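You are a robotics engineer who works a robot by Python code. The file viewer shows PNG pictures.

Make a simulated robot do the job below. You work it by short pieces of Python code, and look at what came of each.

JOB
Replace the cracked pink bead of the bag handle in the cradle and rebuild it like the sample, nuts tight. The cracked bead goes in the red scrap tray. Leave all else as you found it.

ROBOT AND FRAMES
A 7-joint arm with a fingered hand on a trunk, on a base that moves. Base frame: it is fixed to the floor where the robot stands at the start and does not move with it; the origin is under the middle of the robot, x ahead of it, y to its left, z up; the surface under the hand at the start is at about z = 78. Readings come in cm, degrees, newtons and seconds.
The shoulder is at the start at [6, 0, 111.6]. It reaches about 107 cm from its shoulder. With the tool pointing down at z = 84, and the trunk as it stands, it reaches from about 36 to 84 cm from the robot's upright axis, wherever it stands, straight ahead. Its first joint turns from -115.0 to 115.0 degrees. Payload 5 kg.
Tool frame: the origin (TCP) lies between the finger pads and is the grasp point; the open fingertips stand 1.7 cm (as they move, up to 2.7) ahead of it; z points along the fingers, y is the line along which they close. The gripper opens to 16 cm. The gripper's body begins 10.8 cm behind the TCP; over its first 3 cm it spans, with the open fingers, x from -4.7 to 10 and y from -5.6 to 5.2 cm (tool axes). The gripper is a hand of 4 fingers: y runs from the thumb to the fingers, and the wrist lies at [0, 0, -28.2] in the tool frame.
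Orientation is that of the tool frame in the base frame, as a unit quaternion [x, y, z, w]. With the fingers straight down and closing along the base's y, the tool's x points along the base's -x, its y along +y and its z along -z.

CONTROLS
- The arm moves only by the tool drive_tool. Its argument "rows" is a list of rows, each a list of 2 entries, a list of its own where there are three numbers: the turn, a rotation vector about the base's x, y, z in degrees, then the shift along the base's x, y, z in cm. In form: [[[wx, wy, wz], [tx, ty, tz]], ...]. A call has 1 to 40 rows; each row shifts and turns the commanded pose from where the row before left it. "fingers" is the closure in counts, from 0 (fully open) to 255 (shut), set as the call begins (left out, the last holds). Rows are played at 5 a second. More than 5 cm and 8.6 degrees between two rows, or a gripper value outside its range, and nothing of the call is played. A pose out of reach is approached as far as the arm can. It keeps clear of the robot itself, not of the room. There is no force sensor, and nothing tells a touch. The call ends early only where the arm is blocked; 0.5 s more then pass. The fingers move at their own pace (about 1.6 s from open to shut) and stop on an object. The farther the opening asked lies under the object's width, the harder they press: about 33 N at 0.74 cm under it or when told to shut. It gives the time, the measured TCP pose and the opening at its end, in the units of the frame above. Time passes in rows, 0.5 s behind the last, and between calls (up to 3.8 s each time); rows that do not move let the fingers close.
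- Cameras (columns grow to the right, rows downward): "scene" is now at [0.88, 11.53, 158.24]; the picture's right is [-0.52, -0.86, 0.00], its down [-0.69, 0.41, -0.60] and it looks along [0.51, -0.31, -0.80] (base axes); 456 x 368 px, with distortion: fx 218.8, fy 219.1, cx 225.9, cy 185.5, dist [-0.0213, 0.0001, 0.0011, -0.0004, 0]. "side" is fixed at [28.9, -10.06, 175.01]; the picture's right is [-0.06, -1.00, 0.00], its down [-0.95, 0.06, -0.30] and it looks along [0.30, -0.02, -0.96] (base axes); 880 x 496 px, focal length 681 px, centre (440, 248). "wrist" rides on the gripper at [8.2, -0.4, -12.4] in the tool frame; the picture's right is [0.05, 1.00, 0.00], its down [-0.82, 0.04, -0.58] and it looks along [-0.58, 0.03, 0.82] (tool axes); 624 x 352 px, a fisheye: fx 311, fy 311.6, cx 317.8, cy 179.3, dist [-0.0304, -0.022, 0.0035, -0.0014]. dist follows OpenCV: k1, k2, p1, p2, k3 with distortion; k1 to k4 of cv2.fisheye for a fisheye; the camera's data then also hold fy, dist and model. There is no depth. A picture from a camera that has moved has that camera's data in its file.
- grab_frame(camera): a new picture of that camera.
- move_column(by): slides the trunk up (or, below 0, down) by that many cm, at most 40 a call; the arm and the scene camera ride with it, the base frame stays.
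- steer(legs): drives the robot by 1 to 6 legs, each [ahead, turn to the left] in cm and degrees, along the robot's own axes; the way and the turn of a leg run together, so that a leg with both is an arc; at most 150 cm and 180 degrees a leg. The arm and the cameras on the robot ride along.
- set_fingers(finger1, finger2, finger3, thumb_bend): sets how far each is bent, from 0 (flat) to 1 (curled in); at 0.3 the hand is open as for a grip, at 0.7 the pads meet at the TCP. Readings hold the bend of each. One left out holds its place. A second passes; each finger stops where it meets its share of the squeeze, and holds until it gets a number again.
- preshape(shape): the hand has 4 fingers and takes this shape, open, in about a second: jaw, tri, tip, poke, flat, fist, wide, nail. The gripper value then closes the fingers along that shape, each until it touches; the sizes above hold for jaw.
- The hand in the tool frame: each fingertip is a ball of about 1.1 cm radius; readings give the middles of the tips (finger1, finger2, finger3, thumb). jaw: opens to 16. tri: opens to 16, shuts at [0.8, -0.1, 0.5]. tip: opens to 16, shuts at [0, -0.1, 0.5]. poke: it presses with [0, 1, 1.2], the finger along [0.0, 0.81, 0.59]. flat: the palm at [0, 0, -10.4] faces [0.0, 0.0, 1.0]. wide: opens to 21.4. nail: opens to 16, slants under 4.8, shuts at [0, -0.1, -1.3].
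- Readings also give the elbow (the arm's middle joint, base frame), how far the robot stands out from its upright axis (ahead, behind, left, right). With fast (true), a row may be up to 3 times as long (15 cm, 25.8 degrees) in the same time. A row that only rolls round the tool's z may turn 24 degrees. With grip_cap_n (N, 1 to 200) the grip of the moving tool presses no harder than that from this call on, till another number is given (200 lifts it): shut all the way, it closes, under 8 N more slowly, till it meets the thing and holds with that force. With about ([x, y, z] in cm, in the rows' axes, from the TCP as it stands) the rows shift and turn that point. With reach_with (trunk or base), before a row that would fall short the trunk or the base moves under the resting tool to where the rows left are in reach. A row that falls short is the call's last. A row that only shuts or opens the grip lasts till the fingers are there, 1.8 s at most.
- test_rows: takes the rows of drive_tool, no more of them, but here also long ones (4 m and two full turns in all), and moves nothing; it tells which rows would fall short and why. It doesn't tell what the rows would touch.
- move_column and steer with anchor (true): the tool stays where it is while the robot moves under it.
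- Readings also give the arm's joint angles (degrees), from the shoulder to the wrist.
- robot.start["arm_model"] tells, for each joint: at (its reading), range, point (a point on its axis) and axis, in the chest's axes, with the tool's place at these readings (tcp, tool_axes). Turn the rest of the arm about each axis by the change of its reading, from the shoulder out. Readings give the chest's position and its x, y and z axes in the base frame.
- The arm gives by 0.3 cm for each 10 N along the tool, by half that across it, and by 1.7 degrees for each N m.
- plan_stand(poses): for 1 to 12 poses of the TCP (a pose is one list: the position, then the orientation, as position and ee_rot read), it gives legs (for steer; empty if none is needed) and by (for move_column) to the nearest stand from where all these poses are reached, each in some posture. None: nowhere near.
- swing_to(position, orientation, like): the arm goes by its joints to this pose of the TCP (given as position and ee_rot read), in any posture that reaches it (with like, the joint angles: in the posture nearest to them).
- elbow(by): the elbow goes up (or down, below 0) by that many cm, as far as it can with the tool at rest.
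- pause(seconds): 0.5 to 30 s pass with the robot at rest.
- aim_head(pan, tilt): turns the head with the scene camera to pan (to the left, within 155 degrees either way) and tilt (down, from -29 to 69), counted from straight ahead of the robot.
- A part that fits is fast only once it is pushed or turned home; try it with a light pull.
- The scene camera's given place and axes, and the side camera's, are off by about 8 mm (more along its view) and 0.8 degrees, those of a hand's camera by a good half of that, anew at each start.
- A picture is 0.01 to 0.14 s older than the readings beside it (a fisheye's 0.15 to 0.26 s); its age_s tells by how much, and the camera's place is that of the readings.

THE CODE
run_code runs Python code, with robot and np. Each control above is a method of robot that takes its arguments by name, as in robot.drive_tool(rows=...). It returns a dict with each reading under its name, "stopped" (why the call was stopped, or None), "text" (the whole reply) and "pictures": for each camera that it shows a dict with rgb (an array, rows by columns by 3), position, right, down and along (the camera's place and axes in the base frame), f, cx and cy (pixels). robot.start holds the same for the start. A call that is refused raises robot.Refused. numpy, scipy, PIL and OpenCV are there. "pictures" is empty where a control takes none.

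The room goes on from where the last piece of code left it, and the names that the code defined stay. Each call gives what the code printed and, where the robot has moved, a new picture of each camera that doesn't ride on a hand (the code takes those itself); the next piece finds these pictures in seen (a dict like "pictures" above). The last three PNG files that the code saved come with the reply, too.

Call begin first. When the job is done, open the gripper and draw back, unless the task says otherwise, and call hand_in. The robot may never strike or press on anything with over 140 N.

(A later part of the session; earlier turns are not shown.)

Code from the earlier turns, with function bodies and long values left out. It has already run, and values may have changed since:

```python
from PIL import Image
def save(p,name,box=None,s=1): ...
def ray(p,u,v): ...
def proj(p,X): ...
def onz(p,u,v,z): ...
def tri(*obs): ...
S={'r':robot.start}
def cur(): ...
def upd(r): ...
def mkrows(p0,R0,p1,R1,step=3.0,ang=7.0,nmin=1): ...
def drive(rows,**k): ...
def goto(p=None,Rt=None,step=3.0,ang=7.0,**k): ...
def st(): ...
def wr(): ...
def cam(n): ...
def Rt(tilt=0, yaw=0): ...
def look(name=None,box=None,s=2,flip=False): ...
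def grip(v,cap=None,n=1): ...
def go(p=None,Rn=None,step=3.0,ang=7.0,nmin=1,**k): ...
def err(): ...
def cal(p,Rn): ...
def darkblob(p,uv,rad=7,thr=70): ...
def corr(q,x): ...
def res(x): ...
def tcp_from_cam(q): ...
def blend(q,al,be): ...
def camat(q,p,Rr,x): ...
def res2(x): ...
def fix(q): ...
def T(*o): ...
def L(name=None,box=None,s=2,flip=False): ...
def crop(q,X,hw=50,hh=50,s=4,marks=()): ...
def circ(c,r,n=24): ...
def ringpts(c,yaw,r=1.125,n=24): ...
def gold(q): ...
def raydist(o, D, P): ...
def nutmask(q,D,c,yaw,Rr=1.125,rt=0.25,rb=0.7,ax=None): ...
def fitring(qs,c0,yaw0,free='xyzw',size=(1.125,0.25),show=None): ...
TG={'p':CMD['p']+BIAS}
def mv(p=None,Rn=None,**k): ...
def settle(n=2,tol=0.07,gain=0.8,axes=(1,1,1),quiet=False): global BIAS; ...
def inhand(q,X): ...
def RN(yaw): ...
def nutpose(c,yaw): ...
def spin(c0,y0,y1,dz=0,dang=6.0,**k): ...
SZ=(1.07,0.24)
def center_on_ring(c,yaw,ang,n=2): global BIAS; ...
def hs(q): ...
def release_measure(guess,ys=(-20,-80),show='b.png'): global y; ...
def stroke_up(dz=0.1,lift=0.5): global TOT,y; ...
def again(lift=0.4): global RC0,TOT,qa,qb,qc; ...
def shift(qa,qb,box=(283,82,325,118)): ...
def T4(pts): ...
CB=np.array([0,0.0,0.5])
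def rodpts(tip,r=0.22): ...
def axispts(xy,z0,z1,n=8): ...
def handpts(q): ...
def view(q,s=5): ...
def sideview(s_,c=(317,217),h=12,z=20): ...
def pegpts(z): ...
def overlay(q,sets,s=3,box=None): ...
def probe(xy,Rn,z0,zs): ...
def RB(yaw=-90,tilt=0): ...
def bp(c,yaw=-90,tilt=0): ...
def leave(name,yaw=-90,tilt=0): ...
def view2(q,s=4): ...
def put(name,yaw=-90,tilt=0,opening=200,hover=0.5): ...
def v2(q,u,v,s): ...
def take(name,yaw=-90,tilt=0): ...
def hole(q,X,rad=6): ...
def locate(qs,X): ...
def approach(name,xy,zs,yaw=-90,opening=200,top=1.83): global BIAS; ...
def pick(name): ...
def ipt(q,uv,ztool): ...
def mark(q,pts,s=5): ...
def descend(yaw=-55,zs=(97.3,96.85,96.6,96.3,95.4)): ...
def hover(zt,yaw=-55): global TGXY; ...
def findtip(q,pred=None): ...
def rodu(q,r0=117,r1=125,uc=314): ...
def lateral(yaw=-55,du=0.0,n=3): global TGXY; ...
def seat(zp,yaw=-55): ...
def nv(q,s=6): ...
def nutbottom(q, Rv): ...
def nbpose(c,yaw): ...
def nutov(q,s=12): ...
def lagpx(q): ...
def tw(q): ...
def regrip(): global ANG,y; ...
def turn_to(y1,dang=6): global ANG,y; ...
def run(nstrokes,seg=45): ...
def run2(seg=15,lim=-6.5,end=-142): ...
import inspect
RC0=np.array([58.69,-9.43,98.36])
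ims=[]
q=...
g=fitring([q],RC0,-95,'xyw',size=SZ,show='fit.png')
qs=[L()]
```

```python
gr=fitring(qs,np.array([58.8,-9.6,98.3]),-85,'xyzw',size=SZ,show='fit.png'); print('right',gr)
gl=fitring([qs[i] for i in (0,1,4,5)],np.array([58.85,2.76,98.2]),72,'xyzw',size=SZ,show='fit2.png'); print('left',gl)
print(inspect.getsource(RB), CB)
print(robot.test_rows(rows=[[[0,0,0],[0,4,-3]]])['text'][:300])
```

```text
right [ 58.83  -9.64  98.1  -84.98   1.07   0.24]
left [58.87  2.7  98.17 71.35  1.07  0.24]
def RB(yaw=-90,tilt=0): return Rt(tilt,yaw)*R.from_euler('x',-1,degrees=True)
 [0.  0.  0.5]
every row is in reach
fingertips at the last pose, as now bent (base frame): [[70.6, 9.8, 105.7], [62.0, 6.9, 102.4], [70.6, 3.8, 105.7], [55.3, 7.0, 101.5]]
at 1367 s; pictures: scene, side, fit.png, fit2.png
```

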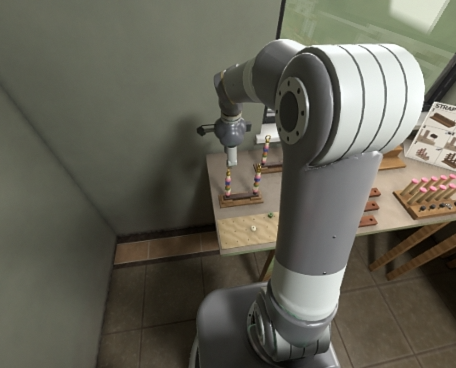

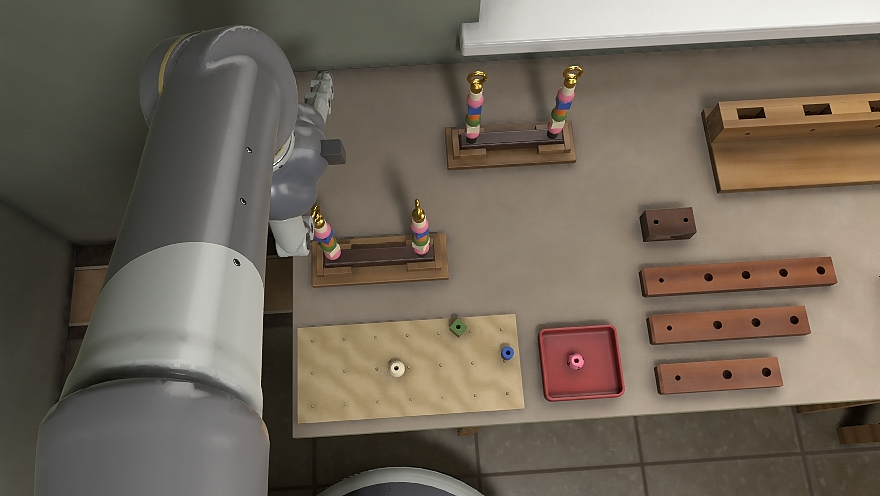

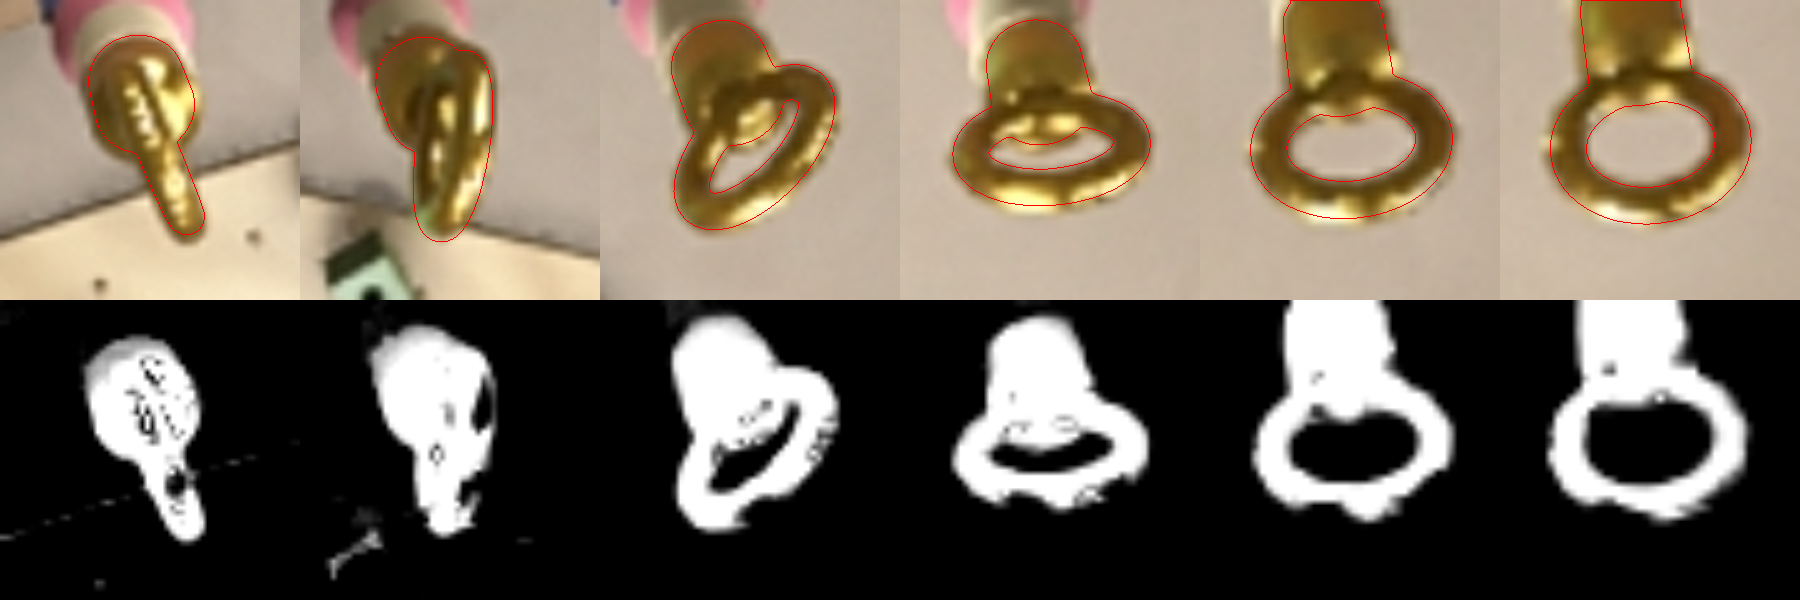

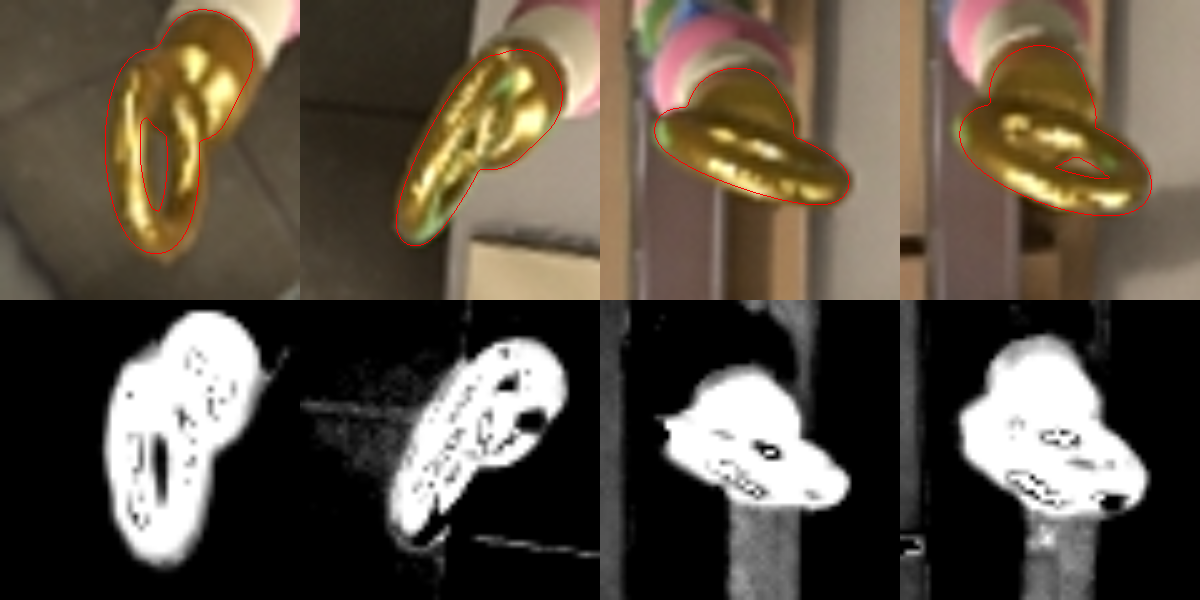

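```python
grip(130,None,3)
mv((58.85,9,104),Rt(30,-90))
mv((60.5,7.0,95),Rt(40,-90),step=2.5); qA=L()
mv((60.5,7.0,89),Rt(40,-90),step=2.5); qB=L()
st()
def up(q,box,s): 
    return np.array(Image.fromarray(q['rgb']).crop(box).rotate(0).resize(((box[2]-box[0])*s,(box[3]-box[1])*s),Image.BICUBIC))
save(np.hstack([up(qA,(200,0,420,352),3)[::-1,::-1],up(qB,(200,0,420,352),3)[::-1,::-1]]),'lv.png')
```

```text
t 1373.3 pos [60.52, 6.99, 88.96] rot [0.668, 0.66, -0.242, 0.244] w 7.75 J [-23.8, 44.7, 1.4, 91.8, -63.2, 81.5, 25.7] elb [33.54, 12.08, 136.15]
at 1373 s; pictures: scene, side, lv.png
```

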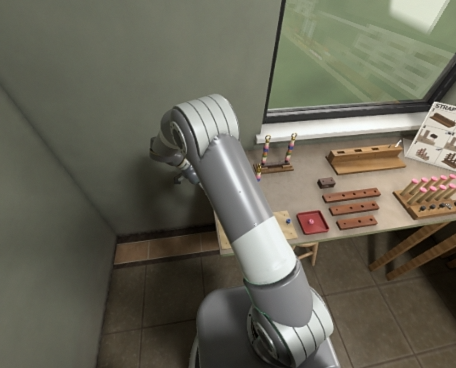

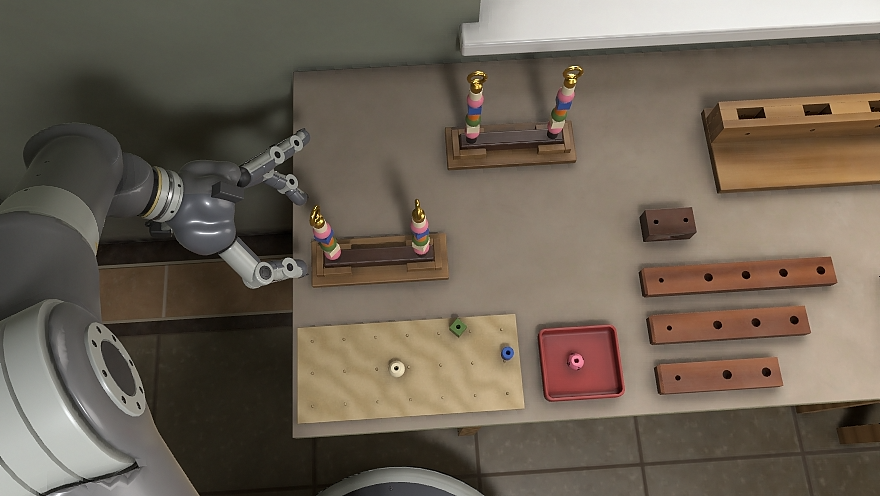

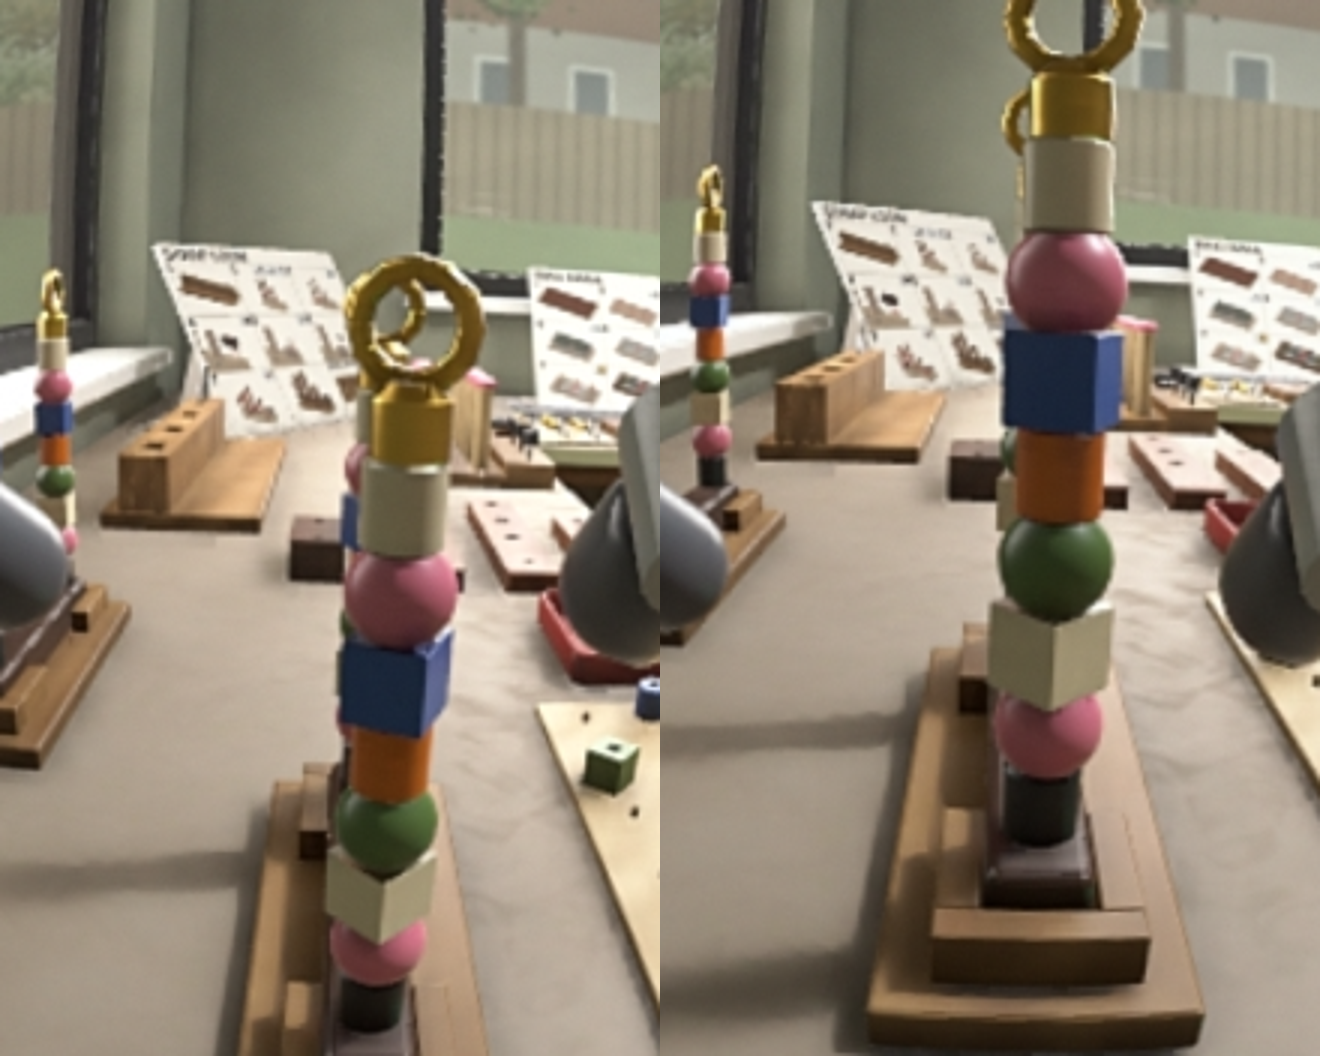

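```python
mv((60.5,9.5,91),Rt(40,-90),step=2.5)
mv((55.5,9.0,90),Rt(40,-80),step=2.5); qC=L()
st()
save(qC['rgb'][::-1,::-1],'lv.png',s=2)
save(np.hstack([crop(qC,np.array([58.83,-9.64,90.5]),45,120,4)[::-1,::-1],crop(qC,np.array([58.85,2.76,90.5]),70,160,3)[::-1,::-1]]),'lv2.png')
```

```text
t 1375.7 pos [55.39, 8.96, 89.97] rot [0.608, 0.714, -0.221, 0.266] w 7.77 J [-26.9, 36.9, 4.1, 105.6, -66.6, 74.8, 31.0] elb [29.47, 12.25, 140.33]
at 1376 s; pictures: scene, side, lv.png, lv2.png
```

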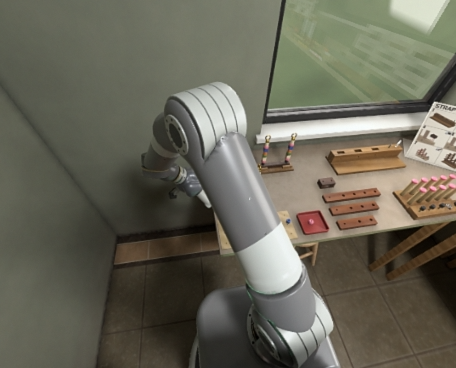

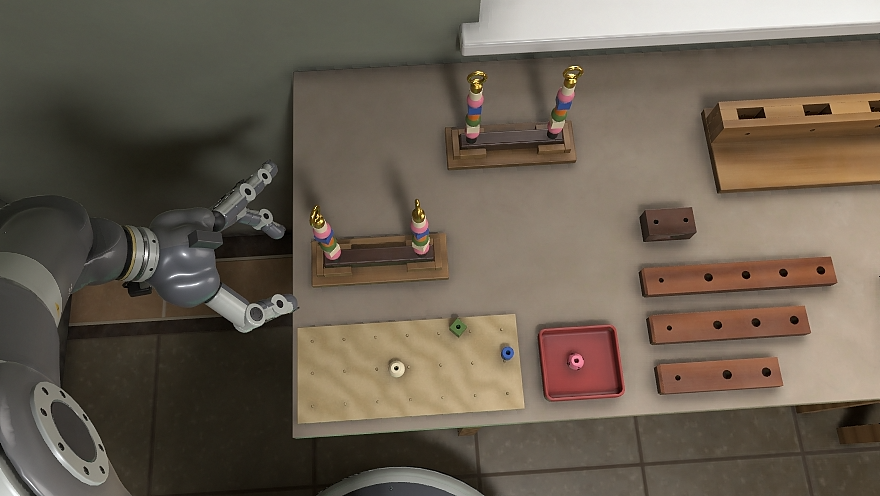

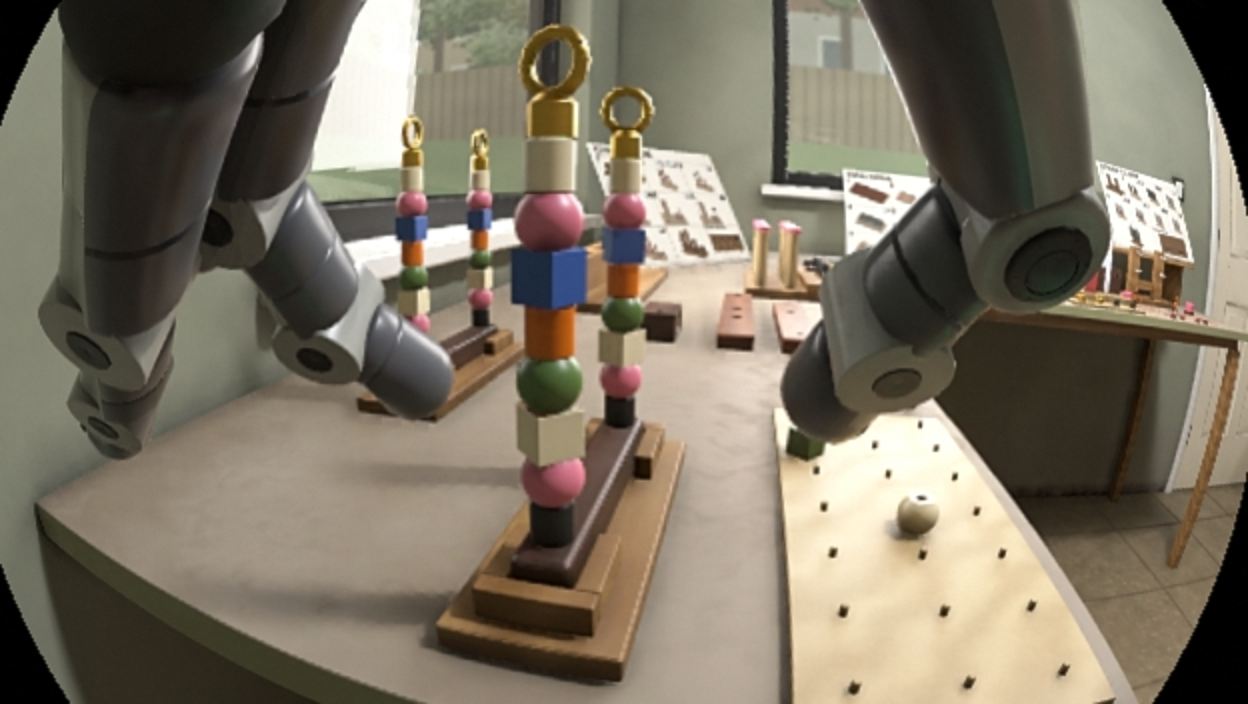

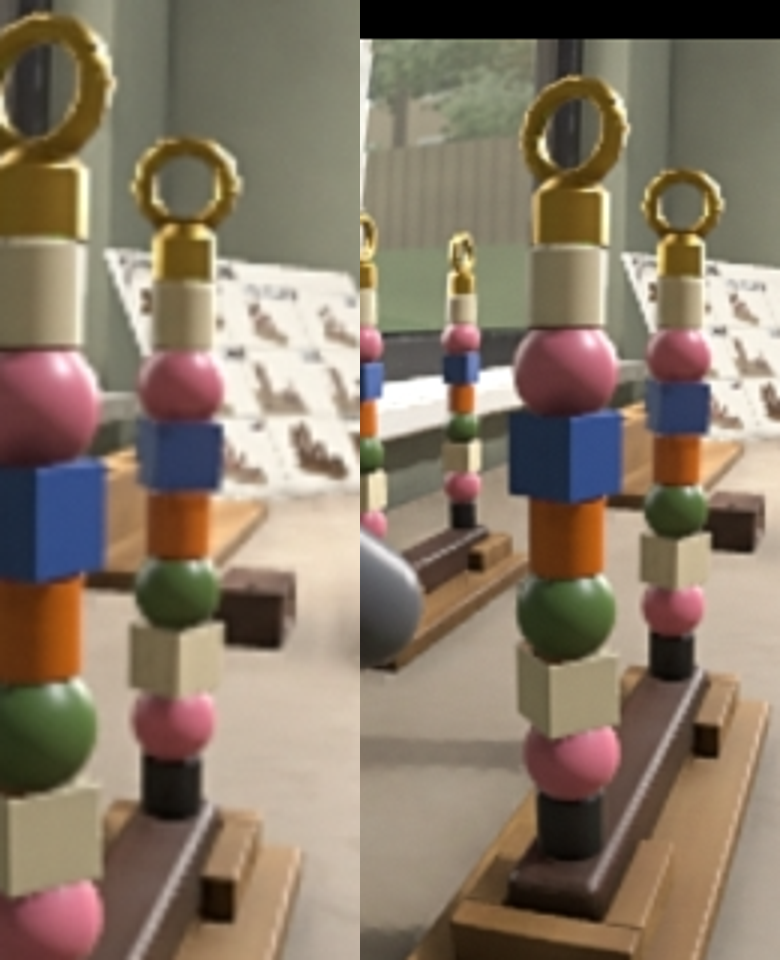

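```python
mv((55.5,11,106),Rt(40,-80))
mv((50,12,116),Rt(0,-60))
grip(0,None,5)
upd(robot.pause(seconds=5))
st()
sd=cam('side'); save(sd,'side.png',box=(280,40,700,450),s=3)
```

```text
t 1386.1 pos [49.93, 11.84, 116.11] rot [0.504, 0.864, 0.0, 0.002] w 15.9 J [-11.5, 3.5, 4.0, 100.6, -27.1, 90.3, -40.7] elb [12.14, 1.47, 149.94]
at 1386 s; pictures: scene, side, side.png
```

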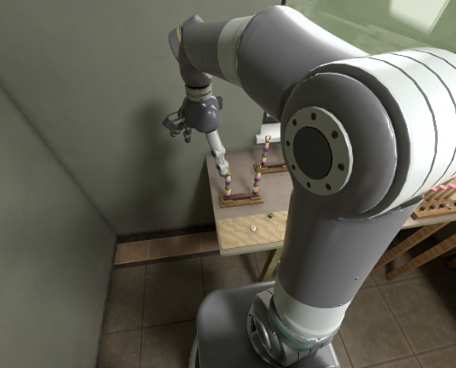

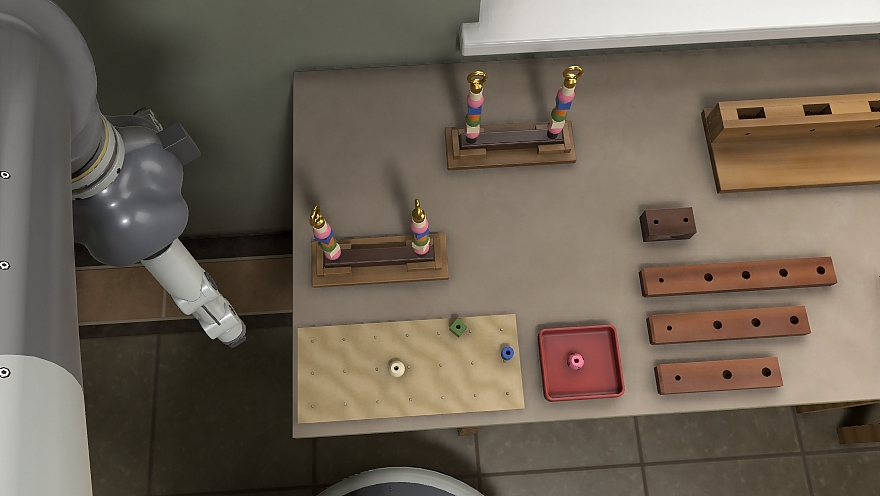

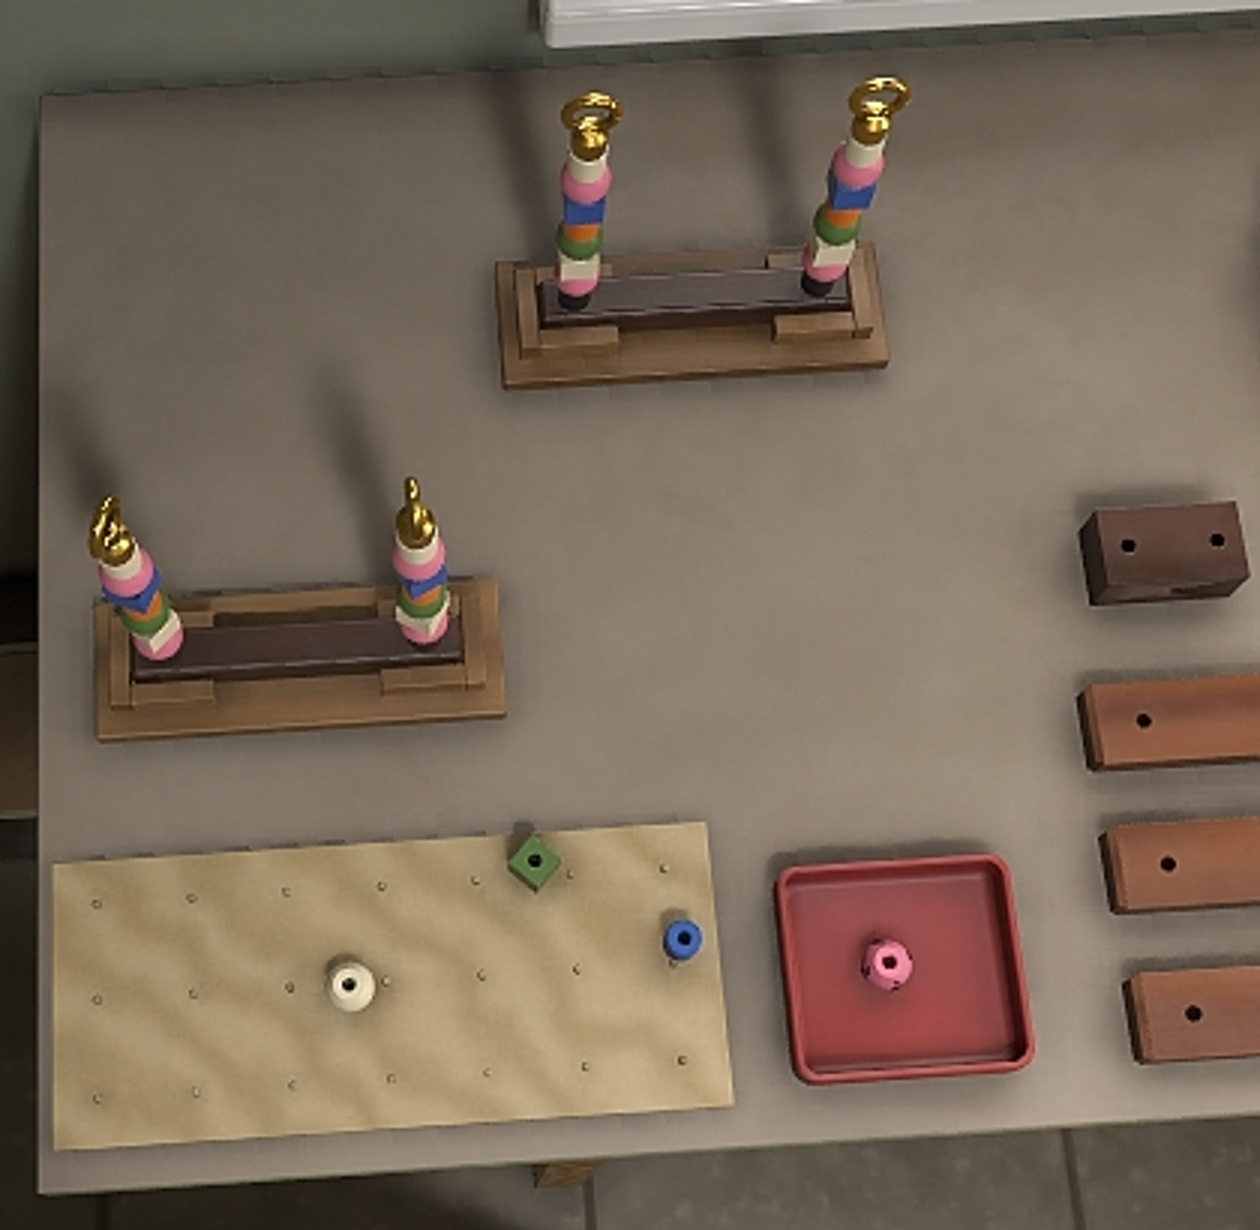

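Request:
hand_in()

```text
Handed in.
```

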